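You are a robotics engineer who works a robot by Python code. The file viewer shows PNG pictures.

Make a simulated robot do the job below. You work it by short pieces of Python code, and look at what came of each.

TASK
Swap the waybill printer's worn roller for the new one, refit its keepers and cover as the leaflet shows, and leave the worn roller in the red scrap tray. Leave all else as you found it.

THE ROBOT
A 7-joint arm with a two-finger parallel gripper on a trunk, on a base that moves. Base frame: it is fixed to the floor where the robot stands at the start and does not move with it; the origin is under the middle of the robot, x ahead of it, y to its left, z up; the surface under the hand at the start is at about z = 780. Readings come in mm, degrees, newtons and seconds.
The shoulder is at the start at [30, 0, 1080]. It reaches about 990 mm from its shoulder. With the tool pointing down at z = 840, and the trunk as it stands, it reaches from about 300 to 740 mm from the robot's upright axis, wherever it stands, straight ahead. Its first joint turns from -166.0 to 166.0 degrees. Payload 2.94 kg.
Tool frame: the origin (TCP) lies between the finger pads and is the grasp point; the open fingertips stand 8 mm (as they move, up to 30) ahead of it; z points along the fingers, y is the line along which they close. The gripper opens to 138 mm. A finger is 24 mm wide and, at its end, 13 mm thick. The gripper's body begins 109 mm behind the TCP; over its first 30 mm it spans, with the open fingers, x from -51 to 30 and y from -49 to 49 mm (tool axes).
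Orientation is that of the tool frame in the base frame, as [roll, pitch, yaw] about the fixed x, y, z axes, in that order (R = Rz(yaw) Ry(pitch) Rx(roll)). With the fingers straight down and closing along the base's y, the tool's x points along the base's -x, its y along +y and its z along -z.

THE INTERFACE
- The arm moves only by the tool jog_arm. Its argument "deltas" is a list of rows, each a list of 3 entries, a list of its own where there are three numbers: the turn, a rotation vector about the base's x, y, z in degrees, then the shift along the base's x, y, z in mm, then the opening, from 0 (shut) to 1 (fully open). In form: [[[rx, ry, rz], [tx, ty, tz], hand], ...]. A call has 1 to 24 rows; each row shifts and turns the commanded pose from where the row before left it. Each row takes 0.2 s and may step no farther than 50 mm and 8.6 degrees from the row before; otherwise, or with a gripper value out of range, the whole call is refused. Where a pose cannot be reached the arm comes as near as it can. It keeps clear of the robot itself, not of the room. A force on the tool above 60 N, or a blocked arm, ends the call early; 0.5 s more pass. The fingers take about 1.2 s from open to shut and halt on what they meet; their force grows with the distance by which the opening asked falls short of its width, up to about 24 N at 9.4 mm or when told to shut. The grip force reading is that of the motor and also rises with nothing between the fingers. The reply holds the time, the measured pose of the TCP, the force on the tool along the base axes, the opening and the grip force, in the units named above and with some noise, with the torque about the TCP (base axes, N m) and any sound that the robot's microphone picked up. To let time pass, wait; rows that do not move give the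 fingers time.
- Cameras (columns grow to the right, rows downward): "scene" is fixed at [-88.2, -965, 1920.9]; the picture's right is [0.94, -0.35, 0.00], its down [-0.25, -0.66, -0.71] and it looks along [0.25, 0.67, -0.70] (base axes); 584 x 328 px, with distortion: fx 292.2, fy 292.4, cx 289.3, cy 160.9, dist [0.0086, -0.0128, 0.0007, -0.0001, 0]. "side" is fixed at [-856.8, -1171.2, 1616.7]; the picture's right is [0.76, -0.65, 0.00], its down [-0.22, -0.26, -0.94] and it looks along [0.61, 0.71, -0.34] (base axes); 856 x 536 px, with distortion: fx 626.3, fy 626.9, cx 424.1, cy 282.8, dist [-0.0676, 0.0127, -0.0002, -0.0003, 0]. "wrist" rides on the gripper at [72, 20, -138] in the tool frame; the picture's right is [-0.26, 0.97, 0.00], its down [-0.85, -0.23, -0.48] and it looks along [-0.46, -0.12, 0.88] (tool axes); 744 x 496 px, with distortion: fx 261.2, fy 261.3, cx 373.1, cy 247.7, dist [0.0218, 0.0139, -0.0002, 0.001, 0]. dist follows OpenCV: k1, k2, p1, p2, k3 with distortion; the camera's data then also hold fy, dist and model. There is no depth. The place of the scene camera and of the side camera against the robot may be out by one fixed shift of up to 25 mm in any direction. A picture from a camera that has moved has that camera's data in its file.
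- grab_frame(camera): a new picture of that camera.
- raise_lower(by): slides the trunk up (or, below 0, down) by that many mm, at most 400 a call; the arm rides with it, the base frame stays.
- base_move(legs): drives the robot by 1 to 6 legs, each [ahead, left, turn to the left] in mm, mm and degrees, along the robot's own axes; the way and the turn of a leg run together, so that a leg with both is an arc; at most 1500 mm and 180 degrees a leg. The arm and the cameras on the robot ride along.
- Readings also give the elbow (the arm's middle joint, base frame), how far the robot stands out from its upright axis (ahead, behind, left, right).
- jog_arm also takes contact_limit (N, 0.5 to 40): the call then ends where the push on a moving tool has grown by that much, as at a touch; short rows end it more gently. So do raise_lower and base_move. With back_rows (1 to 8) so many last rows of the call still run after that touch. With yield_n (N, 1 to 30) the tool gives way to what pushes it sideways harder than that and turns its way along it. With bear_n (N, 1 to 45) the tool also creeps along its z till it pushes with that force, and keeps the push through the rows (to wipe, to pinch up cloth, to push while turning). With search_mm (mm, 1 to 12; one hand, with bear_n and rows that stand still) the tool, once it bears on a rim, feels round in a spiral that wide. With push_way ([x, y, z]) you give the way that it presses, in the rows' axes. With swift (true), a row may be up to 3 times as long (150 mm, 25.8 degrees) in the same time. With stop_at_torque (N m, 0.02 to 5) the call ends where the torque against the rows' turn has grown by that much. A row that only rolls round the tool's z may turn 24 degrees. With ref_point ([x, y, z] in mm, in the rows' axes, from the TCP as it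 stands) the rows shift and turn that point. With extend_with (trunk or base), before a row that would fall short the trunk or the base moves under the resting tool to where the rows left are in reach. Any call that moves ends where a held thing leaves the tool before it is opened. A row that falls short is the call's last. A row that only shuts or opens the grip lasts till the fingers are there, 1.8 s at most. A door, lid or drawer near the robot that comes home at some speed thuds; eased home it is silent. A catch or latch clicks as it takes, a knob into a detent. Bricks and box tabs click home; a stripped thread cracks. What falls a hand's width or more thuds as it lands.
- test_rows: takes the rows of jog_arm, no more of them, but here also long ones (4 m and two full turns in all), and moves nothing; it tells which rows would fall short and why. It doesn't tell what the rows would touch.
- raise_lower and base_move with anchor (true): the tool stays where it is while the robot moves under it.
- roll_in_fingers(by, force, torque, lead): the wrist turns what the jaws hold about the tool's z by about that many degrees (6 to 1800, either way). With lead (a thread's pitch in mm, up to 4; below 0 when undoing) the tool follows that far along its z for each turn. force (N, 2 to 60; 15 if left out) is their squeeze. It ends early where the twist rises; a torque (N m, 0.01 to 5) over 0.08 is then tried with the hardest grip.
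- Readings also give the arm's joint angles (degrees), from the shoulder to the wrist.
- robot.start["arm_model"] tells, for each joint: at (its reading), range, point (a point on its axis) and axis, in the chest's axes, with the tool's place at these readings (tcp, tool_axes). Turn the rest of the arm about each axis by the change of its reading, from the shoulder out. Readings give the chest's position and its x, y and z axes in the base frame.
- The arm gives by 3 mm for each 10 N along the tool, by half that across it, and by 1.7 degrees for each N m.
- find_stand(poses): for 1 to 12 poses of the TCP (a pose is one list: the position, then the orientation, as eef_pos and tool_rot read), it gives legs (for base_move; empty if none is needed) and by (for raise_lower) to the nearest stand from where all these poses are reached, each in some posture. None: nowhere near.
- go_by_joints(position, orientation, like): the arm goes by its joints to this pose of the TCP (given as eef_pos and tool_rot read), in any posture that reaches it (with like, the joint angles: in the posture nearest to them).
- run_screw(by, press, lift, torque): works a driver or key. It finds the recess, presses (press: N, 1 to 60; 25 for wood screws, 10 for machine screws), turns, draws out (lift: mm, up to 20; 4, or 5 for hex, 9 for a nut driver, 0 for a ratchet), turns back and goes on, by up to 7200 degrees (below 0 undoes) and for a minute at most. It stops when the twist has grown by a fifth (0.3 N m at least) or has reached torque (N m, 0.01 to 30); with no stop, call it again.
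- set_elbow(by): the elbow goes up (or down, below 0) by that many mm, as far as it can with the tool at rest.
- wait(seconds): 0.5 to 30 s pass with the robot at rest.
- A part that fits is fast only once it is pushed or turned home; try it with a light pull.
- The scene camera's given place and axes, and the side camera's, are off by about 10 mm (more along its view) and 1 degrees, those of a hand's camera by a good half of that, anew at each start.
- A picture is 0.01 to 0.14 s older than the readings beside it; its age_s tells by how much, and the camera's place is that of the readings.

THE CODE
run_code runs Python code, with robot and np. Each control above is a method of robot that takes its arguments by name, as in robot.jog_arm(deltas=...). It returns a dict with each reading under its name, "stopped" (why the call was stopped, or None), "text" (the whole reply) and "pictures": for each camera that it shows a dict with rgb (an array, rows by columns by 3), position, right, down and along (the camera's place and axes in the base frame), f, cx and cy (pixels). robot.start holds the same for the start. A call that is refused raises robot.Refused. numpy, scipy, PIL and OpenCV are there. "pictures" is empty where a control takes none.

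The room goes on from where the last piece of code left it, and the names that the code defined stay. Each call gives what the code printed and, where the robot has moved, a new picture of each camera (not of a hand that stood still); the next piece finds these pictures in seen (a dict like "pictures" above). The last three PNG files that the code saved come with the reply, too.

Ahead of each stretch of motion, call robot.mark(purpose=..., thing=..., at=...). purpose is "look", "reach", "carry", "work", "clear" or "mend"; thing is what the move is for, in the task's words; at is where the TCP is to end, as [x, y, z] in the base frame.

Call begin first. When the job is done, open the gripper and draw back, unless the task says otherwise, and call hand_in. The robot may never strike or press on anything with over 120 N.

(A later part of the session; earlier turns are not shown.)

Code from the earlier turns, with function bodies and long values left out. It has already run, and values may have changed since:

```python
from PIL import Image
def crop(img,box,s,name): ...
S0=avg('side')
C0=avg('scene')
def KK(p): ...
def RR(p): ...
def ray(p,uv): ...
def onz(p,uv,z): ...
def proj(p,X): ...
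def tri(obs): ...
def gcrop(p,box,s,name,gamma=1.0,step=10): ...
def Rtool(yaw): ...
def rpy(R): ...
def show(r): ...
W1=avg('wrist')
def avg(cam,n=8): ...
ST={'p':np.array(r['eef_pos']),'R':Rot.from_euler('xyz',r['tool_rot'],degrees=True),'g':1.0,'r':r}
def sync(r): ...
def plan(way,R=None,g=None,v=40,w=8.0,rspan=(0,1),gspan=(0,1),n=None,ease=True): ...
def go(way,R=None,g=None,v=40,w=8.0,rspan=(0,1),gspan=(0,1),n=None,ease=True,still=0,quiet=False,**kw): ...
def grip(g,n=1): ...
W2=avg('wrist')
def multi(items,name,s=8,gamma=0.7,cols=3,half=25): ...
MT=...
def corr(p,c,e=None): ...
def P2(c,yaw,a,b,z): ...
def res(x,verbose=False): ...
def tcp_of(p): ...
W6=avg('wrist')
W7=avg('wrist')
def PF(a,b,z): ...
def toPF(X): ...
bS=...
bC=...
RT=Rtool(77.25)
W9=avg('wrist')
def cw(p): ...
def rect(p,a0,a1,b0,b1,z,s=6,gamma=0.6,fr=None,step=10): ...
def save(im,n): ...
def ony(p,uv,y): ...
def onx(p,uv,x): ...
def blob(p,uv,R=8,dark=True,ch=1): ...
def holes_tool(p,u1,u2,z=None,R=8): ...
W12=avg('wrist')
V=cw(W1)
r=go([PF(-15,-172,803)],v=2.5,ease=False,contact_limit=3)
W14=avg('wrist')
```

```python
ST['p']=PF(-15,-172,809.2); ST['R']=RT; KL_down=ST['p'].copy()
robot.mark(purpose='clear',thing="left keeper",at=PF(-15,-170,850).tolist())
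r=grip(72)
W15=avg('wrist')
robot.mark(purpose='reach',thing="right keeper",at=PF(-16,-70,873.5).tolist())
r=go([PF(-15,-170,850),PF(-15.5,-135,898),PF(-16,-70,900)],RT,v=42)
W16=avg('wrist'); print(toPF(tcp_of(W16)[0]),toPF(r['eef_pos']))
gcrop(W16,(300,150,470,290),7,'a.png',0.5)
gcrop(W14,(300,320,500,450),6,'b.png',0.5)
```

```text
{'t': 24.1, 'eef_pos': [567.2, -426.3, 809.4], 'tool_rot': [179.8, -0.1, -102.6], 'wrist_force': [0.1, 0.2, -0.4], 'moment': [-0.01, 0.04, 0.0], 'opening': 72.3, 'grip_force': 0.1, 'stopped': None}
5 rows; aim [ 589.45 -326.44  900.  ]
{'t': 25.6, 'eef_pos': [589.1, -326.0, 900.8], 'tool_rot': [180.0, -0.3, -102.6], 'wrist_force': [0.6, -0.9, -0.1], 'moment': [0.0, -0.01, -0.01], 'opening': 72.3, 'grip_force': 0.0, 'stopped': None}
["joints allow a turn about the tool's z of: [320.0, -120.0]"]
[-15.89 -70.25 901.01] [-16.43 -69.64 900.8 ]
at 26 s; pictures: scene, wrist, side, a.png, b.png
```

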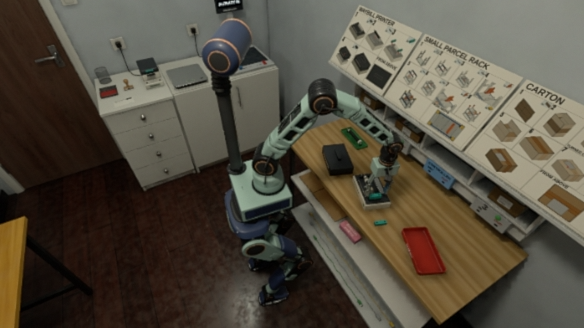

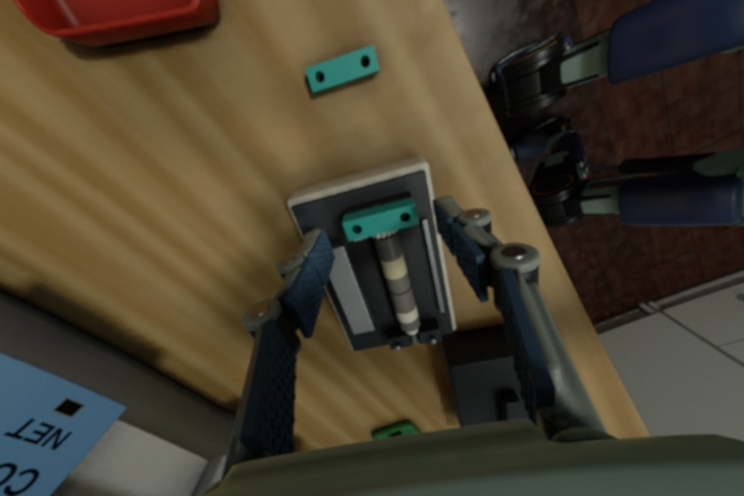

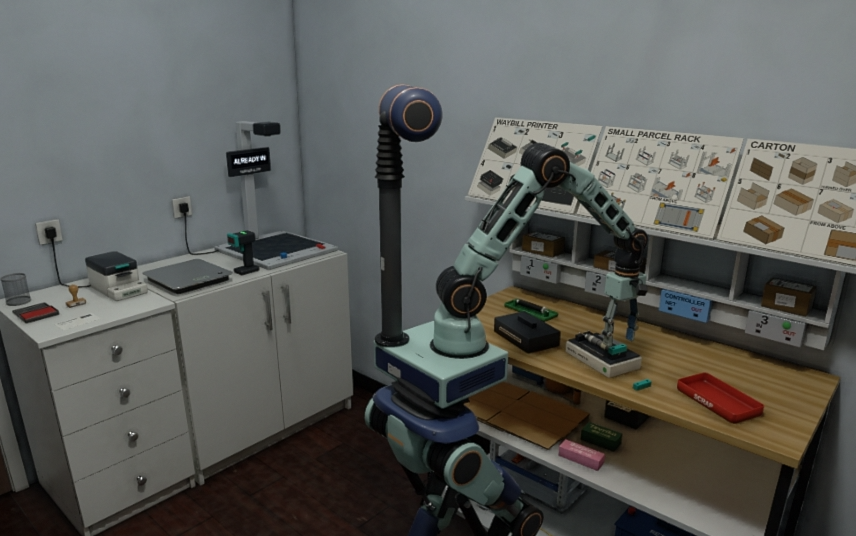

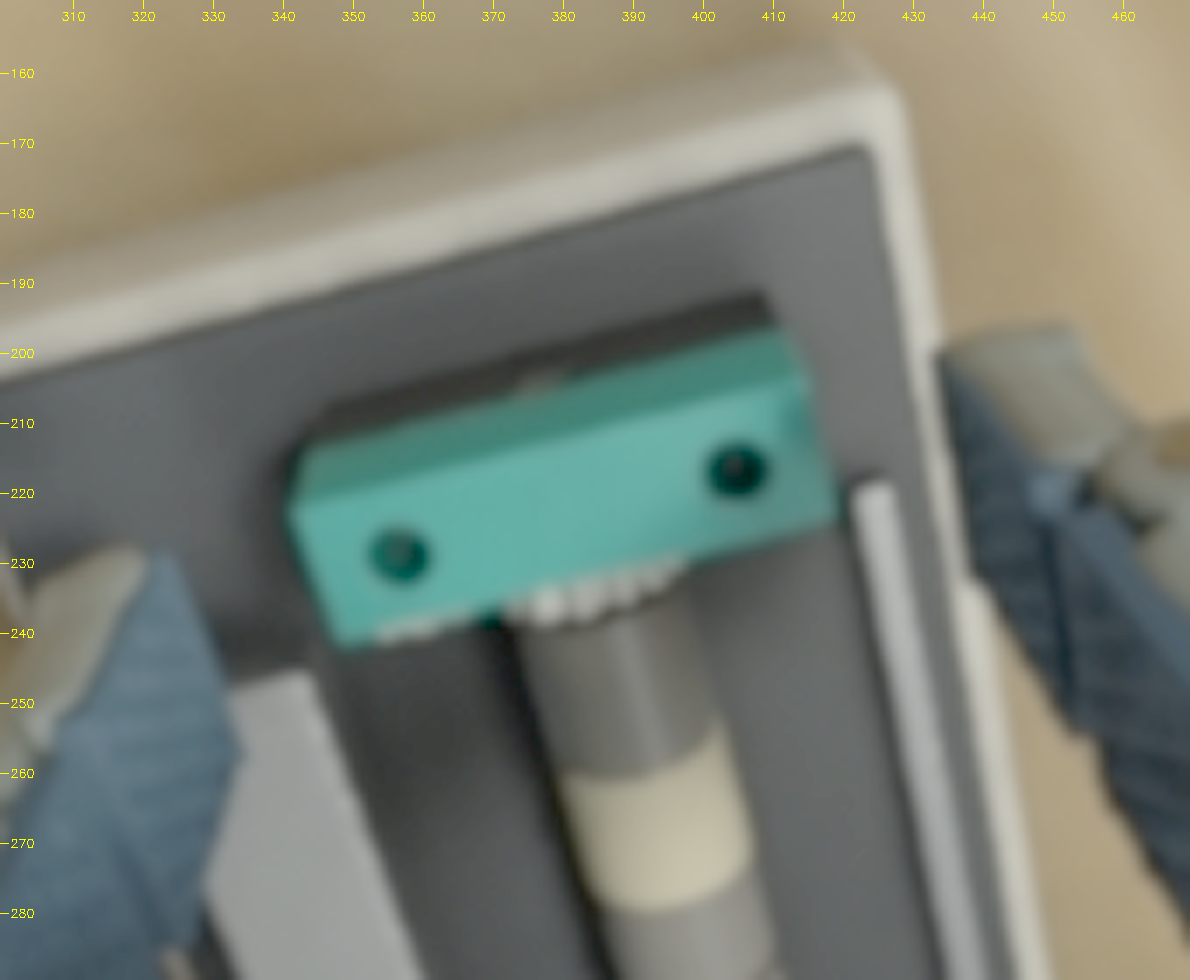

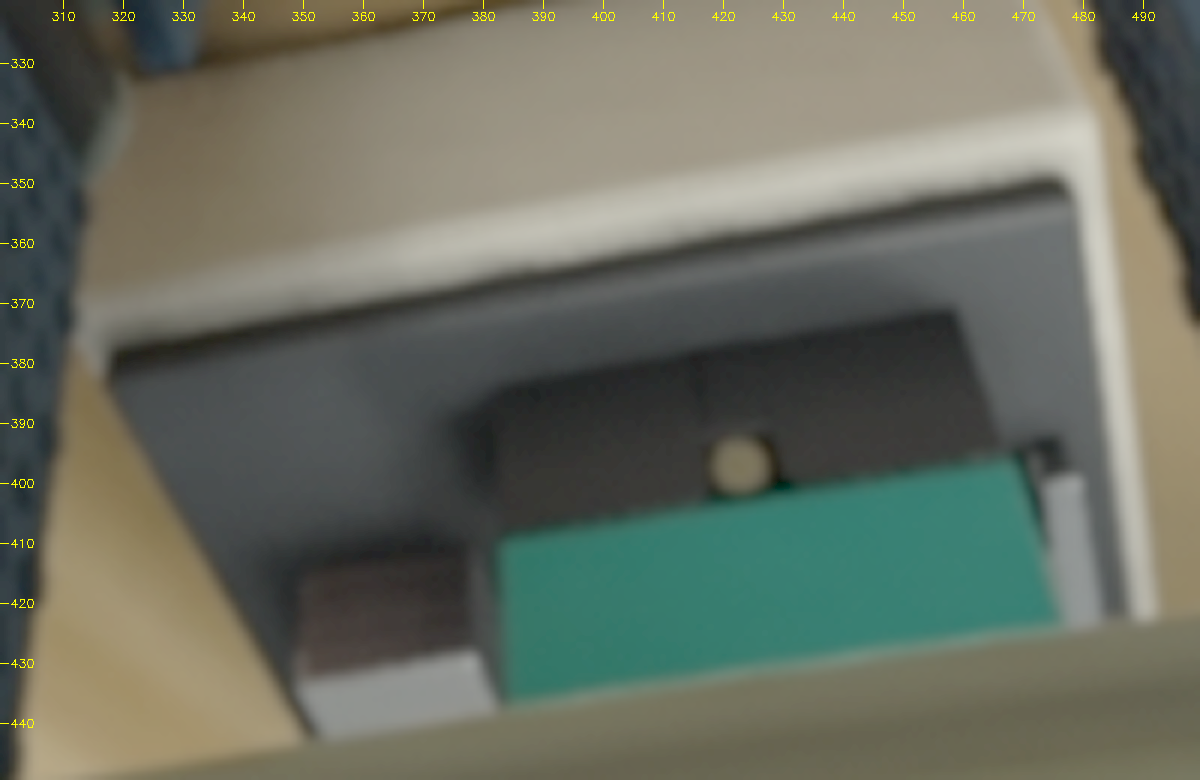

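```python
c,ang=holes_tool(W16,(356.3,228.3),(404.7,216.3),R=7)
M=cw(MT); print([ (onz(M,(356.3,228.3),z)+onz(M,(404.7,216.3),z))/2 for z in (40,42,44)])
print('held before',(onz(M,(354.4,246.3),14.3)+onz(M,(409.9,232.7),14.3))/2)
```

```text
px [356.7  229.02] [405.18 217.13] centre(tool) [-1.47  0.03 42.  ] len 35.99 ang -0.57
[array([ 0.03,  0.03, 40.  ]), array([-0.8 , -0.13, 42.  ]), array([-1.62, -0.28, 44.  ])]
held before [-0.92  0.07 14.3 ]
at 26 s; pictures: none, as the robot has not moved
```

```python
r=go([PF(-16,-69.7,873)],RT,66,v=14)
W17=avg('wrist'); print(toPF(tcp_of(W17)[0]),toPF(r['eef_pos']))
holes_tool(W17,(354.4,246.3),(409.9,232.7))
r=grip(0)
W18=avg('wrist'); KR_pose=(ST['p'].copy(),tcp_of(W18)[0],np.array(r['eef_pos'])); print([toPF(x) for x in KR_pose])
if 50<r['opening']<57 and np.linalg.norm(r['wrist_force'])<6:
    robot.mark(purpose='carry',thing="right keeper",at=PF(-15,-132,809).tolist())
    r=go([ST['p']+[0,0,22]],v=5,contact_limit=20)
    W19=avg('wrist'); gcrop(W19,(300,160,470,290),7,'a.png',0.5)
gcrop(W18,(300,160,470,290),7,'b.png',0.5)
```

```text
2 rows; aim [ 589.51 -326.15  873.  ]
{'t': 26.3, 'eef_pos': [589.6, -326.1, 872.4], 'tool_rot': [179.9, -0.2, -102.6], 'wrist_force': [0.0, -0.6, -0.5], 'moment': [0.01, -0.01, 0.01], 'opening': 66.5, 'grip_force': 0.1, 'stopped': None}
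["joints allow a turn about the tool's z of: [320.0, -120.0]"]
[-15.77 -70.37 873.67] [-15.93 -69.63 872.4 ]
px [354.72 247.06] [410.36 233.48] centre(tool) [-1.5   0.17 14.3 ] len 36.0 ang -0.14
{'t': 27.0, 'eef_pos': [589.5, -326.1, 872.5], 'tool_rot': [-180.0, -0.2, -102.6], 'wrist_force': [0.3, 0.0, -0.9], 'moment': [0.0, 0.02, 0.01], 'opening': 54.0, 'grip_force': 23.6, 'stopped': None}
[array([-16. , -69.7, 873. ]), array([-15.85, -70.32, 873.66]), array([-16.02, -69.65, 872.5 ])]
6 rows; aim [ 589.51 -326.15  895.  ]
{'t': 28.6, 'eef_pos': [588.9, -326.0, 895.9], 'tool_rot': [179.9, -0.2, -102.6], 'wrist_force': [0.5, 0.1, 0.4], 'moment': [-0.04, -0.02, 0.03], 'opening': 54.0, 'grip_force': 23.9, 'stopped': None}
["joints allow a turn about the tool's z of: [320.0, -120.0]", 'heard: pop']
at 29 s; pictures: scene, wrist, side, a.png, b.png
```

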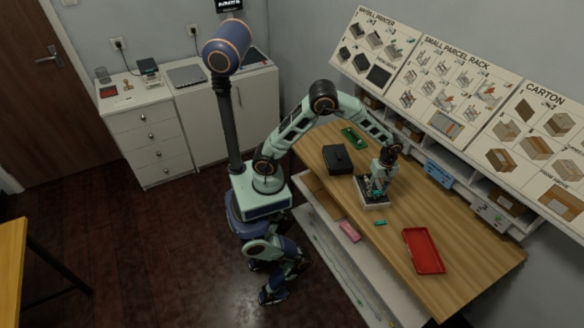

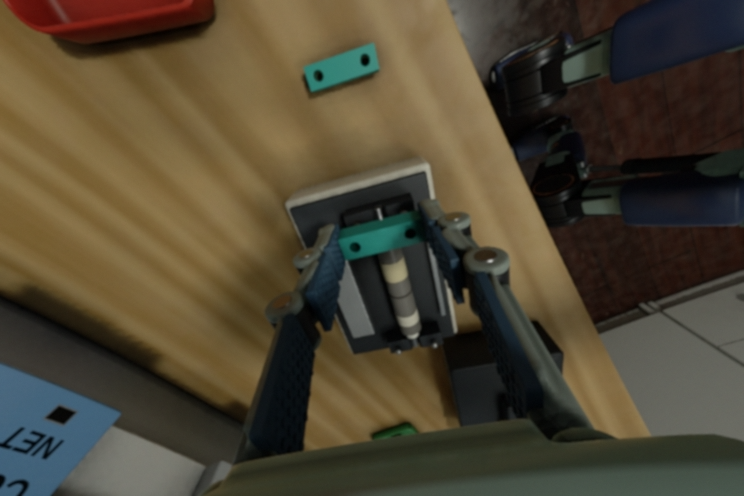

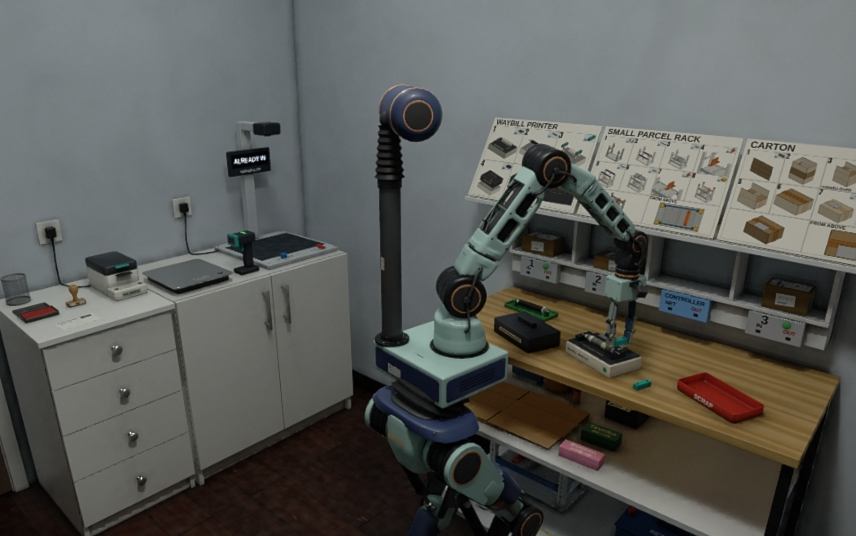

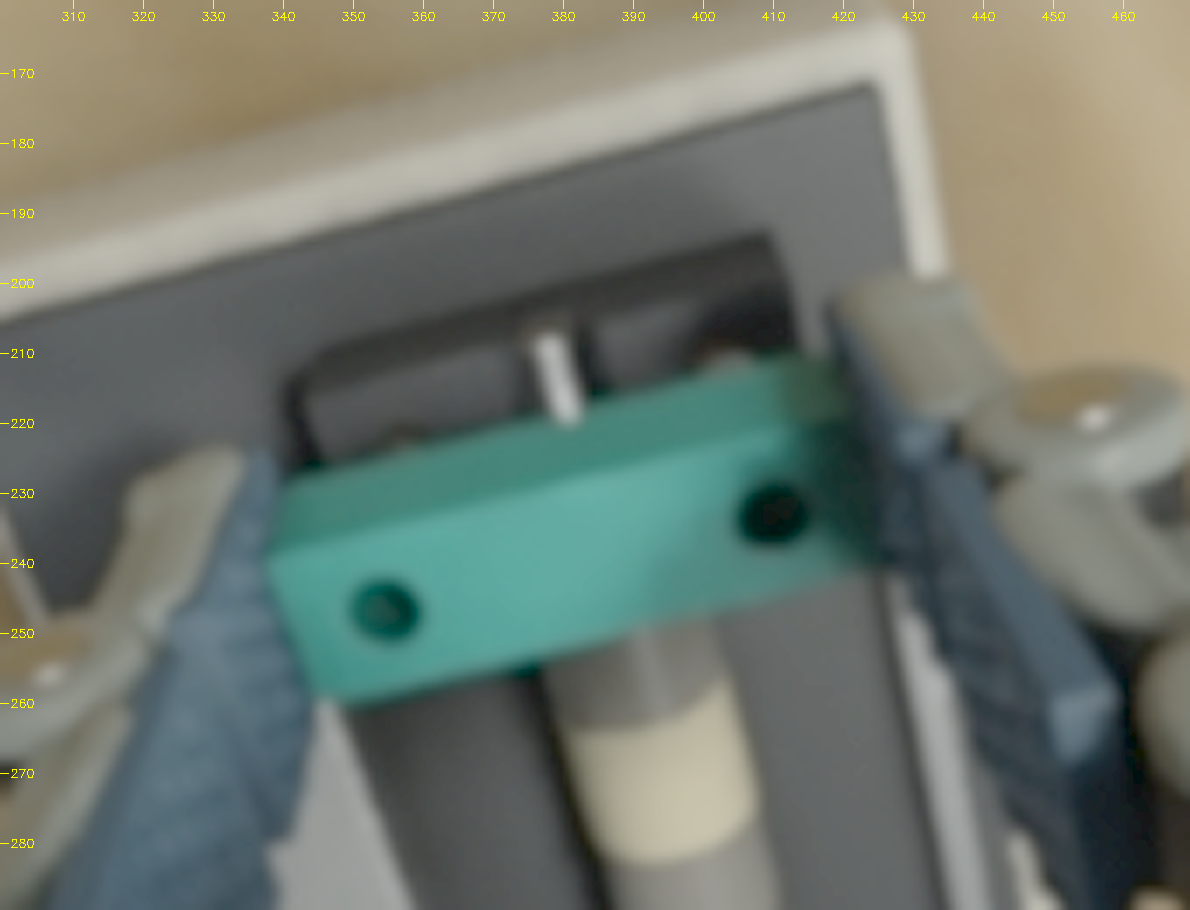

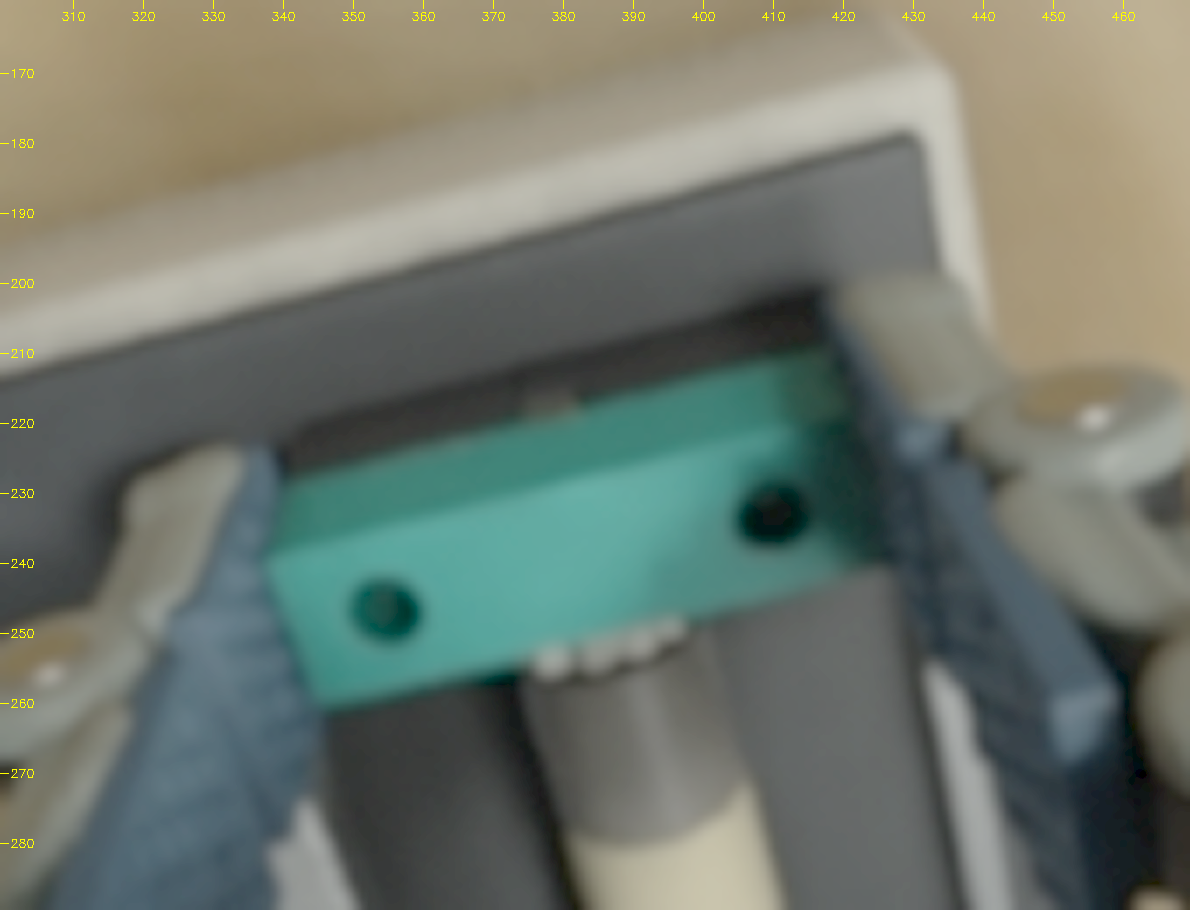

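```python
r=go([PF(-15.5,-100,893),PF(-15,-131,865),PF(-15,-133,816)],v=35)
W20=avg('wrist')
r=go([PF(-15,-133,804)],v=2.5,ease=False,contact_limit=3)
W21=avg('wrist'); print(toPF(tcp_of(W21)[0]),toPF(r['eef_pos']))
if r['stopped']:
    ST['p']=PF(-15,-133,(r['eef_pos'][2]+tcp_of(W21)[0][2])/2); ST['R']=RT; KR_down=ST['p'].copy()
    robot.mark(purpose='clear',thing="right keeper",at=PF(-15,-133,850).tolist())
    r=grip(70)
    W22=avg('wrist')
    robot.mark(purpose='reach',thing="worn roller",at=PF(-16,0,864).tolist())
    r=go([PF(-15,-133,860),PF(-15.5,-95,900),PF(-16,-2,898)],RT,36,v=42,gspan=(0.4,1))
    W23=avg('wrist'); print(toPF(tcp_of(W23)[0]),toPF(r['eef_pos']))
    gcrop(W23,(280,80,480,330),5,'a.png',0.5)
    save(rect(cw(W23),-70,70,-100,100,842),'b.png')
```

```text
5 rows; aim [ 576.52 -388.11  816.  ]
{'t': 30.0, 'eef_pos': [575.5, -387.2, 816.3], 'tool_rot': [-180.0, -0.3, -102.6], 'wrist_force': [-0.5, -0.6, -0.1], 'moment': [-0.02, 0.0, -0.04], 'opening': 54.0, 'grip_force': 23.2, 'stopped': None}
["joints allow a turn about the tool's z of: [330.0, -110.0]"]
5 rows; aim [ 576.52 -388.11  804.  ]
{'t': 31.4, 'eef_pos': [575.5, -387.4, 810.0], 'tool_rot': [-180.0, -0.2, -102.6], 'wrist_force': [0.1, 0.5, 0.7], 'moment': [-0.02, -0.01, 0.0], 'opening': 54.0, 'grip_force': 23.5, 'stopped': "stopped in row 5: the force on the tool changed by as much as was asked; the commanded pose now lies on the row's line, as far along as the tool got"}
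["joints allow a turn about the tool's z of: [330.0, -110.0]", "stopped in row 5: the force on the tool changed by as much as was asked; the commanded pose now lies on the row's line, as far along as the tool got"]
[ -15.68 -132.9   809.44] [ -16.15 -132.53  810.  ]
{'t': 32.0, 'eef_pos': [575.8, -387.5, 810.0], 'tool_rot': [-180.0, -0.2, -102.6], 'wrist_force': [0.5, -0.9, 0.4], 'moment': [0.03, -0.01, -0.02], 'opening': 69.8, 'grip_force': 0.0, 'stopped': None}
7 rows; aim [ 604.45 -260.12  898.  ]
{'t': 33.9, 'eef_pos': [603.4, -261.4, 897.4], 'tool_rot': [179.8, -0.1, -102.6], 'wrist_force': [0.3, 0.7, -0.4], 'moment': [0.02, -0.03, 0.01], 'opening': 36.5, 'grip_force': 0.1, 'stopped': None}
["joints allow a turn about the tool's z of: [310.0, -130.0]"]
[-16.01  -2.54 897.25] [-16.74  -3.48 897.4 ]
at 34 s; pictures: scene, wrist, side, a.png, b.png
```

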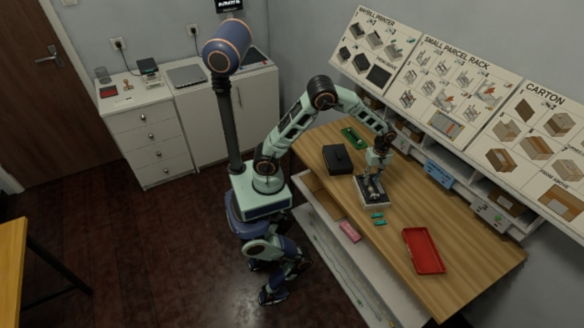

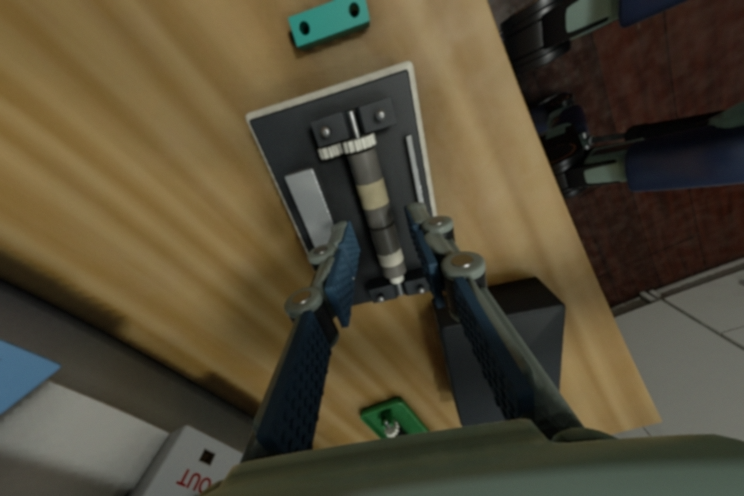

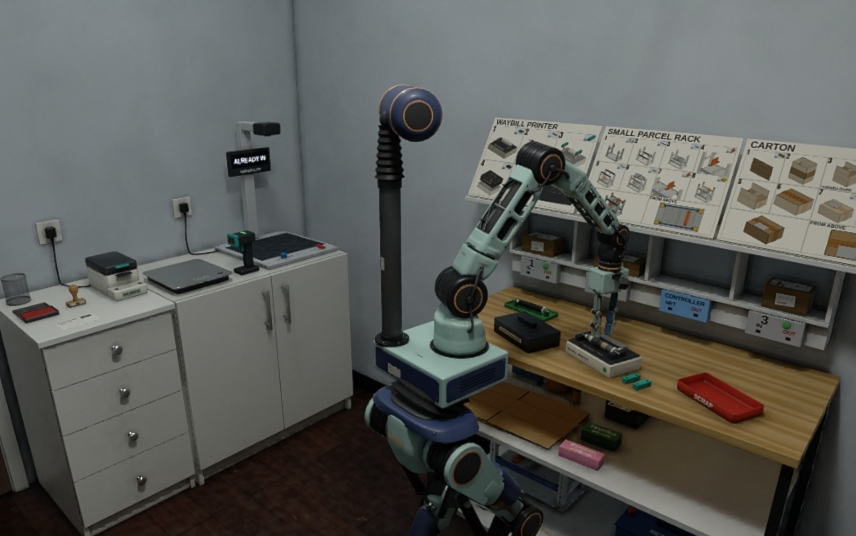

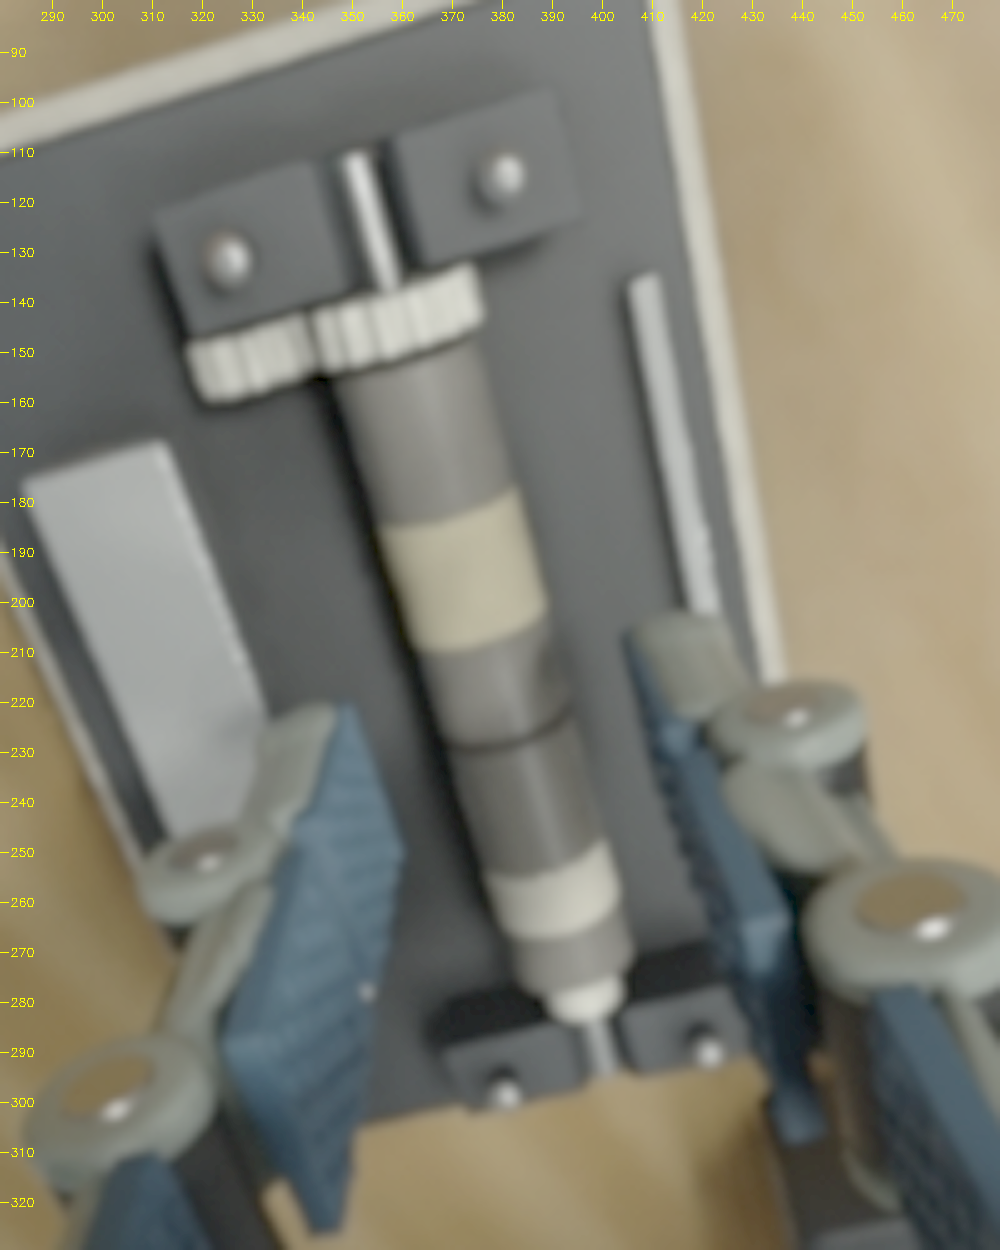

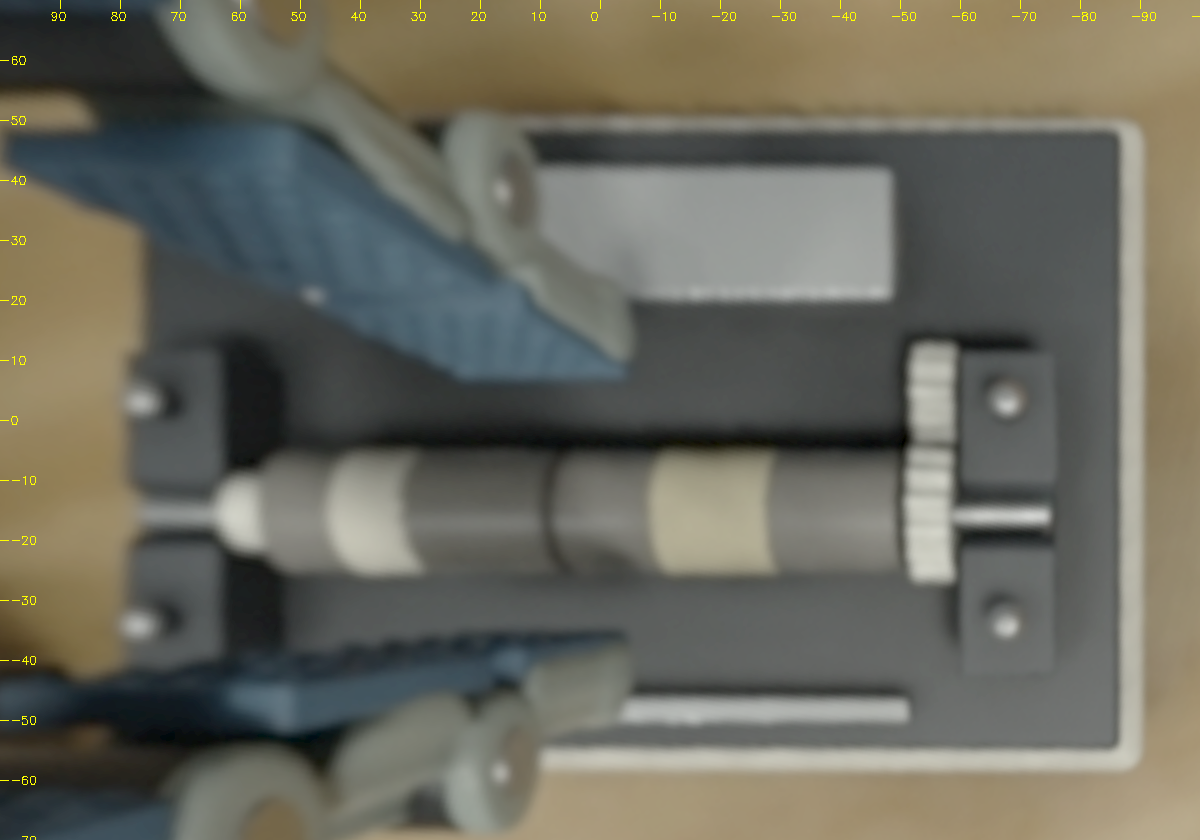

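```python
r=go([PF(-15.6,-1,864)],RT,31,v=14)
W24=avg('wrist'); print(toPF(tcp_of(W24)[0]),toPF(r['eef_pos']))
r=grip(0)
W25=avg('wrist'); RO_pose=(ST['p'].copy(),tcp_of(W25)[0],np.array(r['eef_pos'])); print([toPF(x) for x in RO_pose])
if 14<r['opening']<24 and np.linalg.norm(r['wrist_force'])<8:
    robot.mark(purpose='carry',thing="worn roller",at=[655,-600,826])
    r=go([ST['p']+[0,0,22]],v=5,contact_limit=15)
    W26=avg('wrist'); gcrop(W26,(280,80,480,330),5,'a.png',0.5)
gcrop(W25,(280,80,480,330),5,'b.png',0.5)
gcrop(W14,(0,0,260,260),4,'c.png',0.7,20)
```

```text
3 rows; aim [ 605.06 -259.23  864.  ]
{'t': 35.0, 'eef_pos': [604.7, -258.6, 862.5], 'tool_rot': [179.7, 0.0, -102.6], 'wrist_force': [0.4, 0.6, 0.0], 'moment': [-0.03, -0.03, 0.02], 'opening': 30.9, 'grip_force': 0.0, 'stopped': None}
["joints allow a turn about the tool's z of: [310.0, -130.0]"]
[-15.94  -2.27 863.15] [-16.09  -0.46 862.5 ]
{'t': 35.5, 'eef_pos': [604.7, -258.6, 862.4], 'tool_rot': [179.7, -0.1, -102.6], 'wrist_force': [0.1, 0.0, 0.1], 'moment': [0.01, -0.03, -0.02], 'opening': 19.6, 'grip_force': 23.9, 'stopped': None}
[array([-15.6,  -1. , 864. ]), array([-15.85,  -2.22, 863.04]), array([-16.09,  -0.46, 862.4 ])]
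6 rows; aim [ 605.06 -259.23  886.  ]
{'t': 37.0, 'eef_pos': [603.9, -258.7, 885.7], 'tool_rot': [179.7, -0.1, -102.6], 'wrist_force': [0.2, 0.1, 0.0], 'moment': [0.03, 0.0, -0.02], 'opening': 19.6, 'grip_force': 23.7, 'stopped': None}
["joints allow a turn about the tool's z of: [310.0, -130.0]"]
at 37 s; pictures: scene, wrist, side, a.png, b.png, c.png
```

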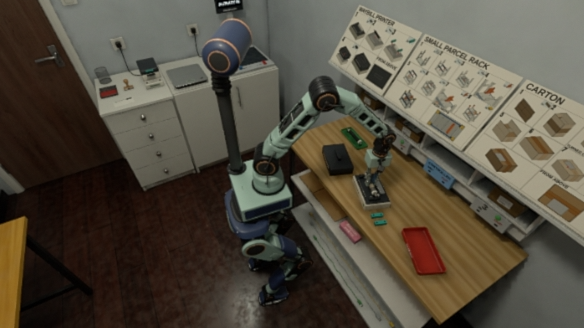

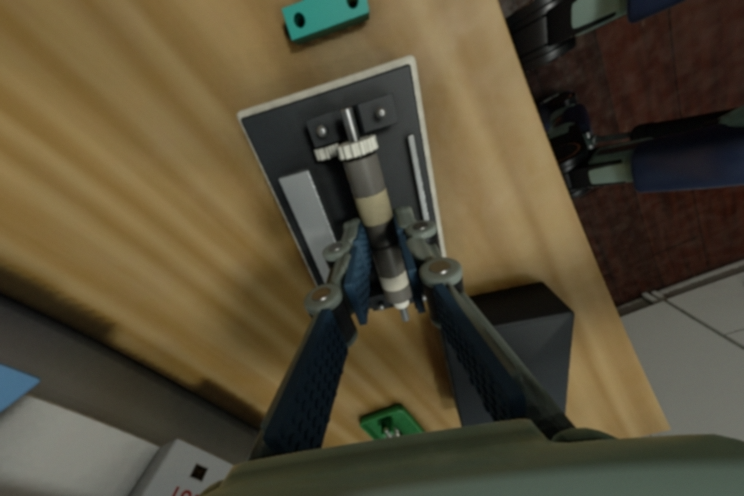

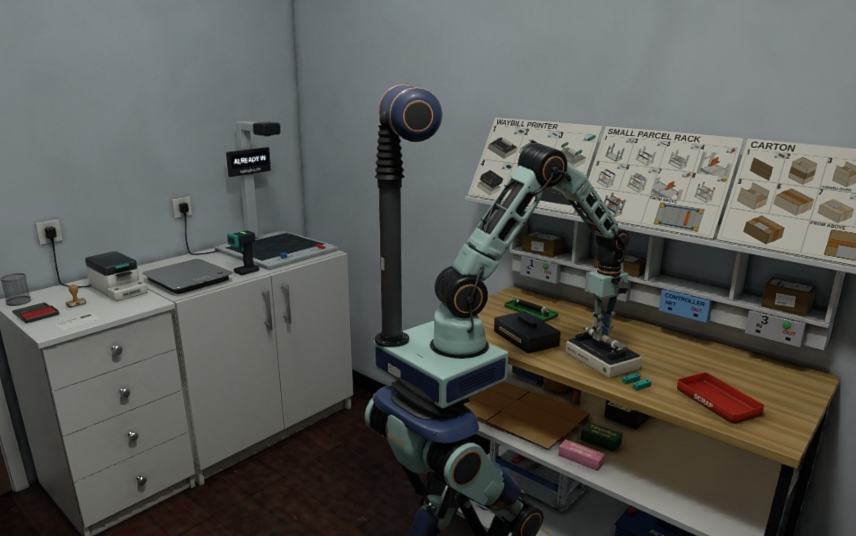

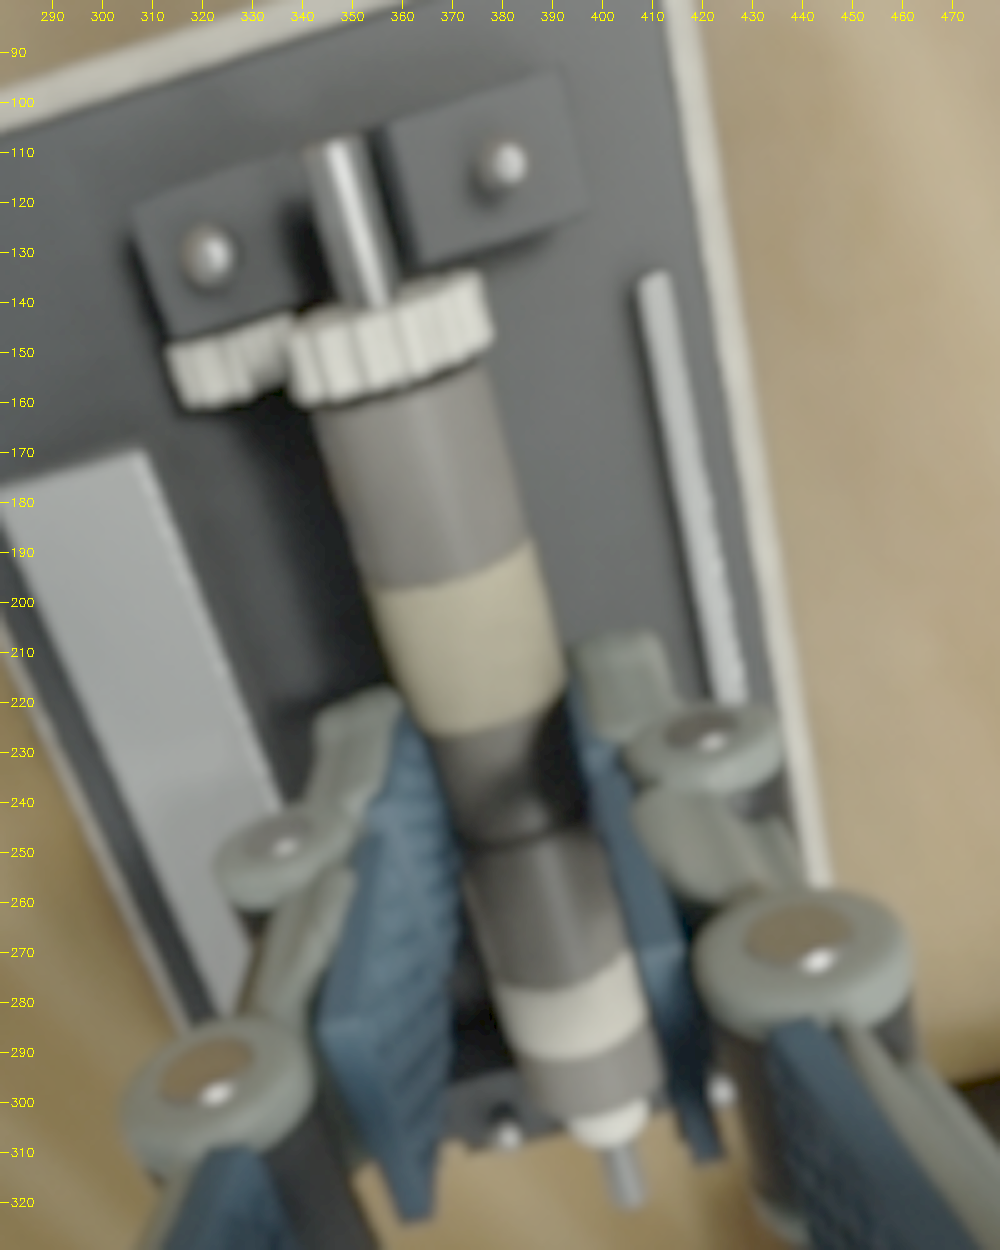

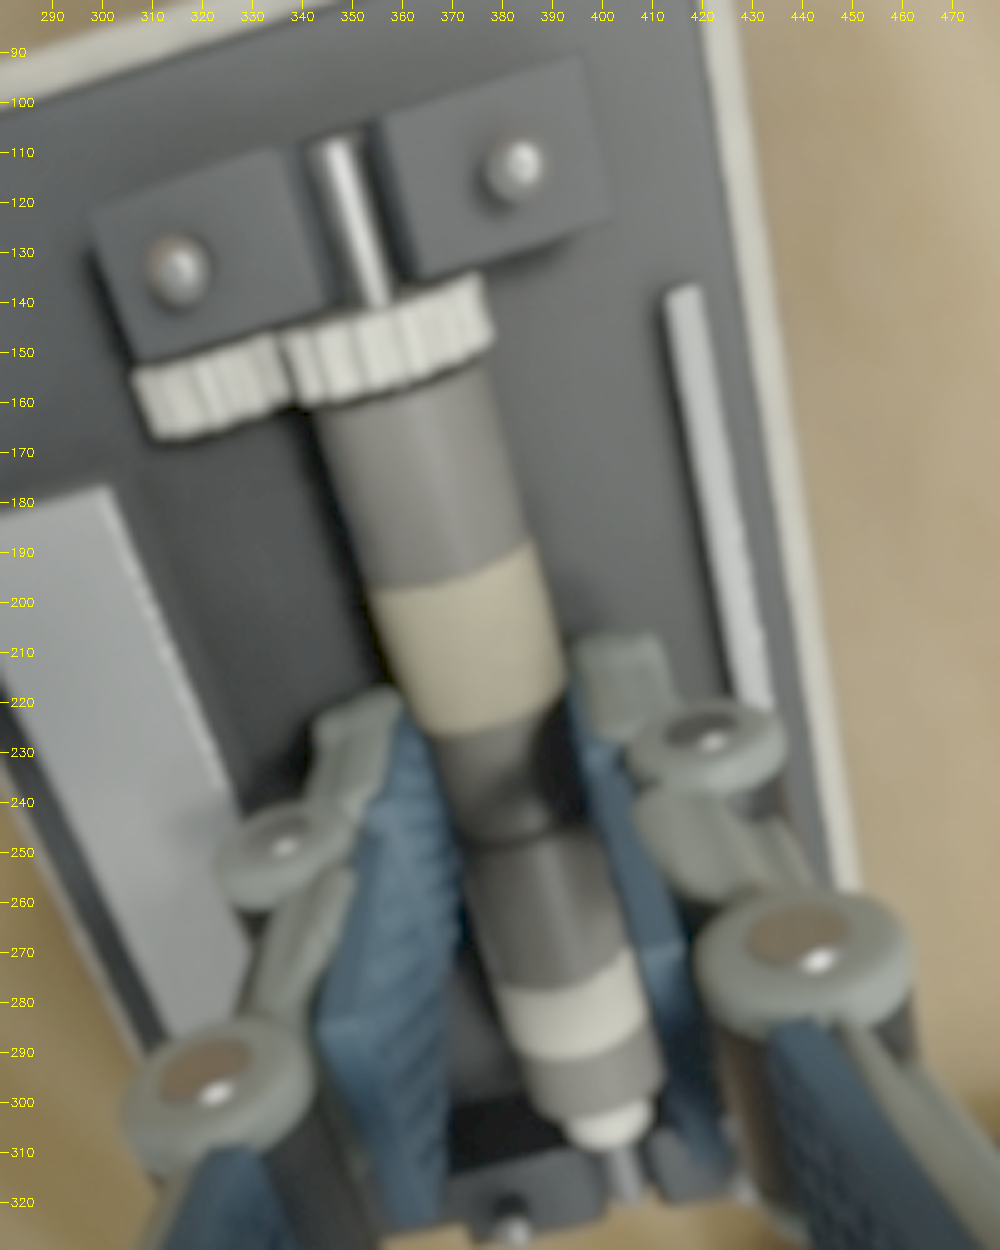

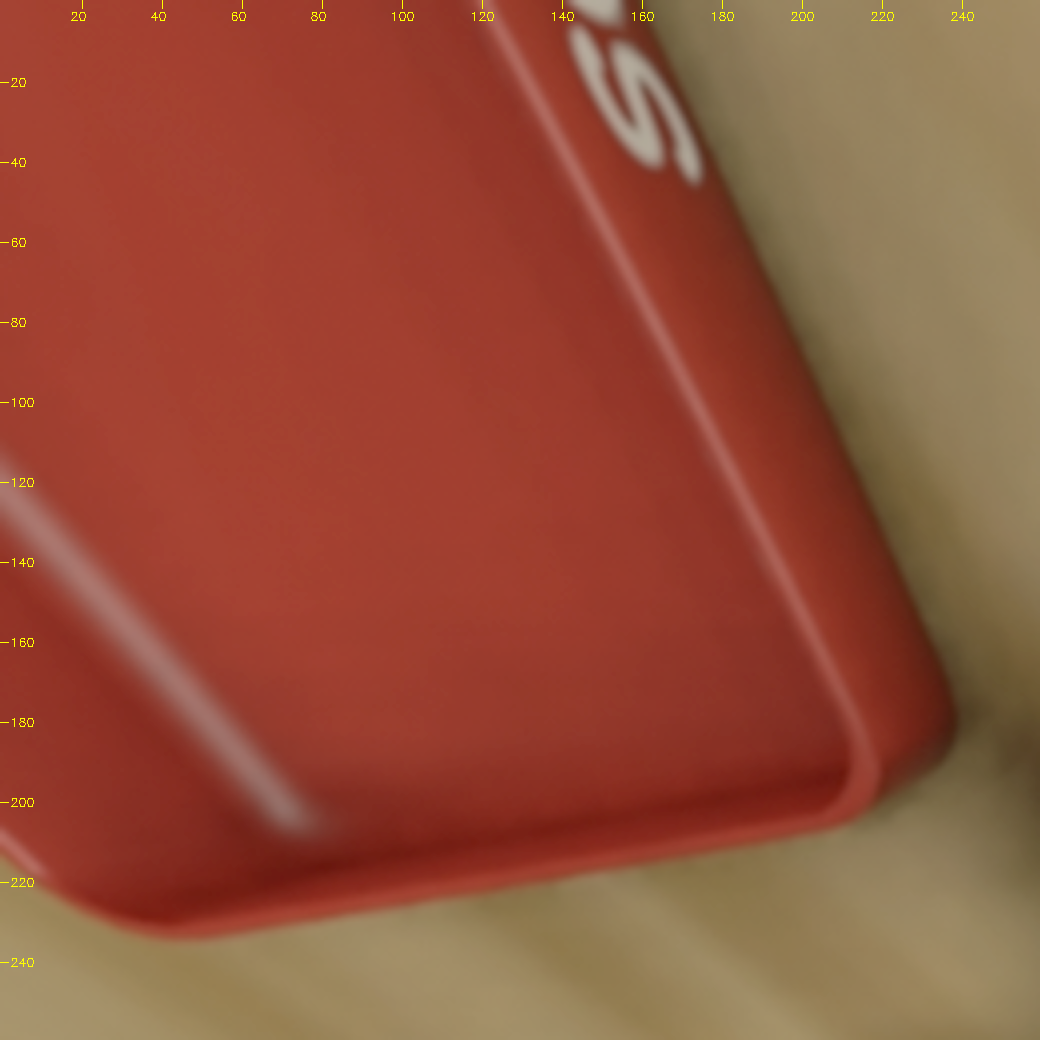

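```python
V=cw(W14)
for z in (800,806): print([onz(V,uv,z) for uv in [(224,202),(27,237.5),(122,2)]], onz(V,(243,184),780))
cs=[onz(C0,np.array(uv)-bC,805) for uv in [(400.3,228),(426,226.3),(446.5,272),(418,274)]]
print(cs,np.mean(cs,0))
ss=[onz(S0,np.array(uv)-bS,805) for uv in [(676,381),(705,371.5),(765,406),(733,417)]]
print(ss,np.mean(ss,0))
rows,*_=plan([PF(-12,-25,900),[625,-480,895],[650,-592,860],[652,-595,826]],Rtool(73),None,v=48)
print(len(rows),robot.test_rows(deltas=rows)['text'])
```

```text
[array([ 634.63, -490.49,  800.  ]), array([ 743.88, -523.43,  800.  ]), array([ 610.54, -567.82,  800.  ])] [ 629.76 -493.4   780.  ]
[array([ 630.6, -490.6,  806. ]), array([ 735.2 , -522.14,  806.  ]), array([ 607.54, -564.65,  806.  ])] [ 629.76 -493.4   780.  ]
[array([ 627.68, -491.56,  805.  ]), array([ 738.56, -524.22,  805.  ]), array([ 675.38, -719.28,  805.  ]), array([ 566.27, -686.45,  805.  ])] [ 651.97 -605.38  805.  ]
[array([ 623.05, -495.1 ,  805.  ]), array([ 735.22, -522.09,  805.  ]), array([ 670.89, -713.31,  805.  ]), array([ 558.63, -681.11,  805.  ])] [ 646.95 -602.9   805.  ]
12 every row is in reach
at 37 s; pictures: scene, wrist, side
```

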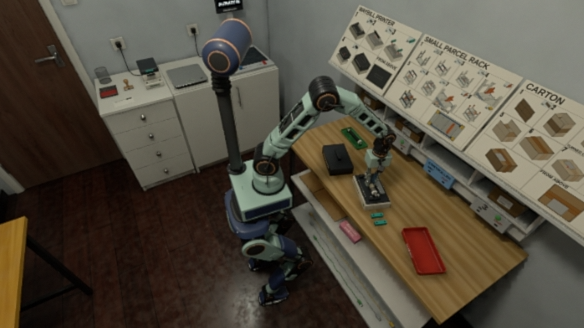

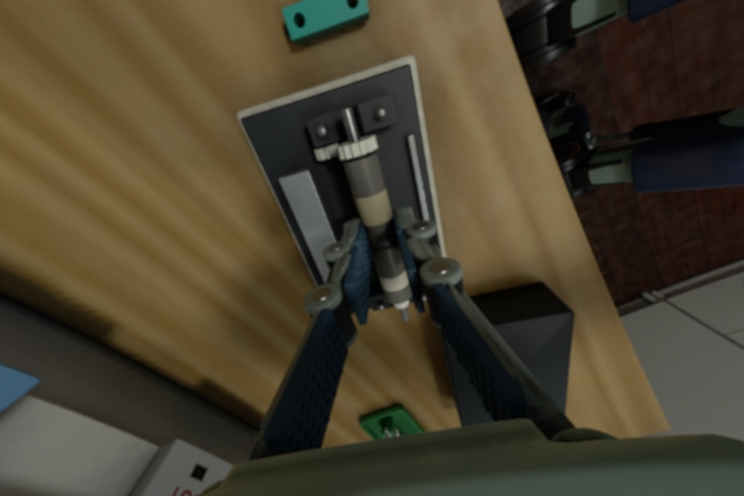

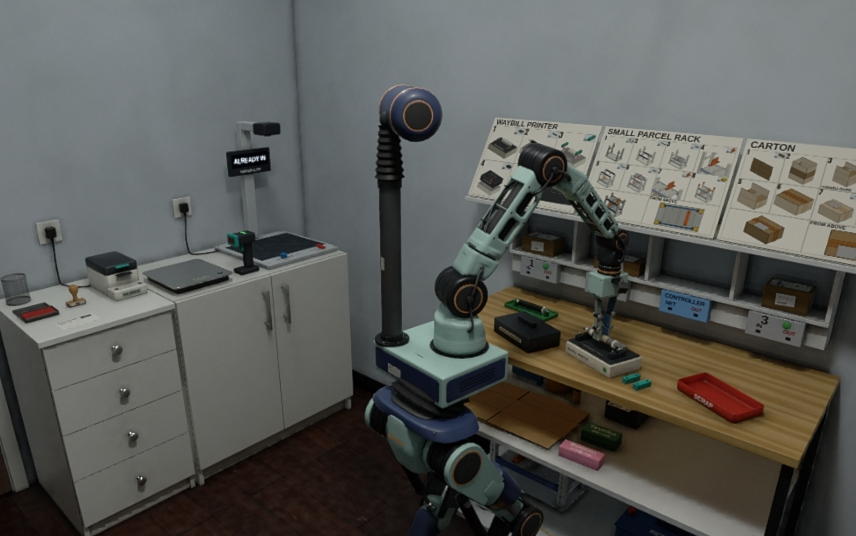

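```python
r=go([PF(-12,-25,898),[625,-480,895],[650,-597,866],[652,-603,826]],Rtool(73),v=48)
W27=avg('wrist')
r=go([[652,-603,810]],v=2.5,ease=False,contact_limit=3)
W28=avg('wrist'); print(tcp_of(W28)[0])
```

```text
12 rows; aim [ 652. -603.  826.]
{'t': 39.9, 'eef_pos': [650.8, -602.4, 825.7], 'tool_rot': [-179.8, -0.1, -106.9], 'wrist_force': [-0.5, 0.6, -0.5], 'moment': [0.01, 0.01, 0.01], 'opening': 19.6, 'grip_force': 23.8, 'stopped': None}
["joints allow a turn about the tool's z of: [300.0, -70.0]"]
7 rows; aim [ 652. -603.  810.]
{'t': 41.5, 'eef_pos': [651.2, -602.6, 817.8], 'tool_rot': [-179.8, -0.2, -106.9], 'wrist_force': [-0.8, 0.4, 0.7], 'moment': [-0.1, 0.03, 0.0], 'opening': 19.6, 'grip_force': 24.0, 'stopped': "stopped in row 6: the force on the tool changed by as much as was asked; the commanded pose now lies on the row's line, as far along as the tool got"}
["joints allow a turn about the tool's z of: [300.0, -70.0]", "stopped in row 6: the force on the tool changed by as much as was asked; the commanded pose now lies on the row's line, as far along as the tool got"]
[ 652.23 -602.43  818.57]
at 42 s; pictures: scene, wrist, side
```

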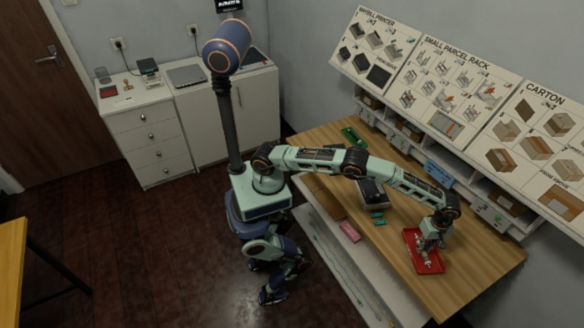

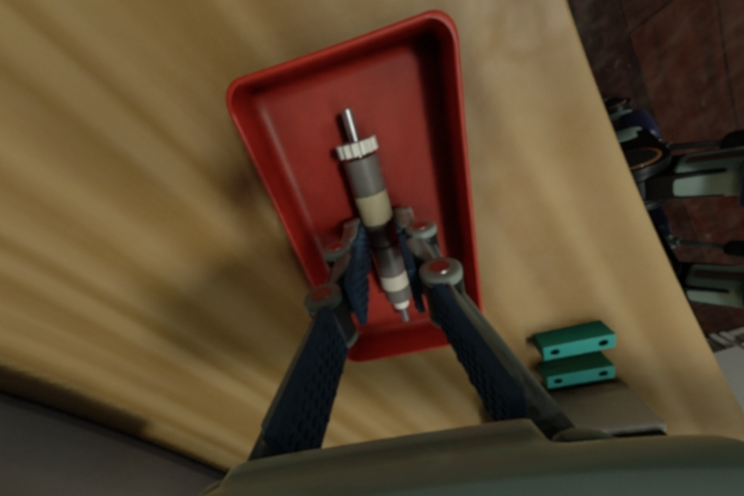

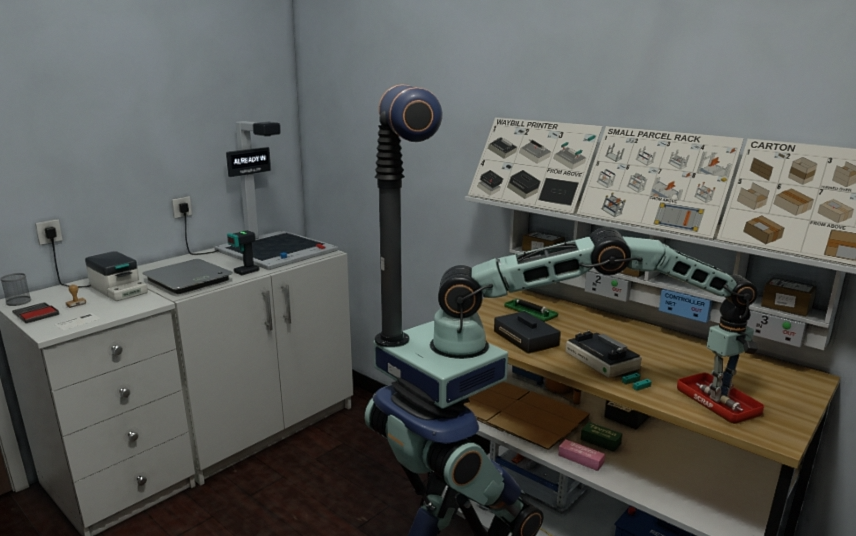

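```python
def big(p,box,s,gamma=0.6):
    gcrop(p,box,s,'t.png',gamma); return np.array(Image.open('t.png'))
a=big(W9,(345,350,445,440),6); b=big(W12,(342,360,442,450),6); c=big(W7,(210,305,310,395),6); d=big(W6,(215,295,315,385),6)
save(np.vstack([np.hstack([a,b]),np.hstack([c,d])]),'a.png')
gcrop(S0,(495,290,565,325),16,'b.png',0.6)
import os; os.remove('t.png')
```

```text
at 42 s; pictures: a.png, b.png
```

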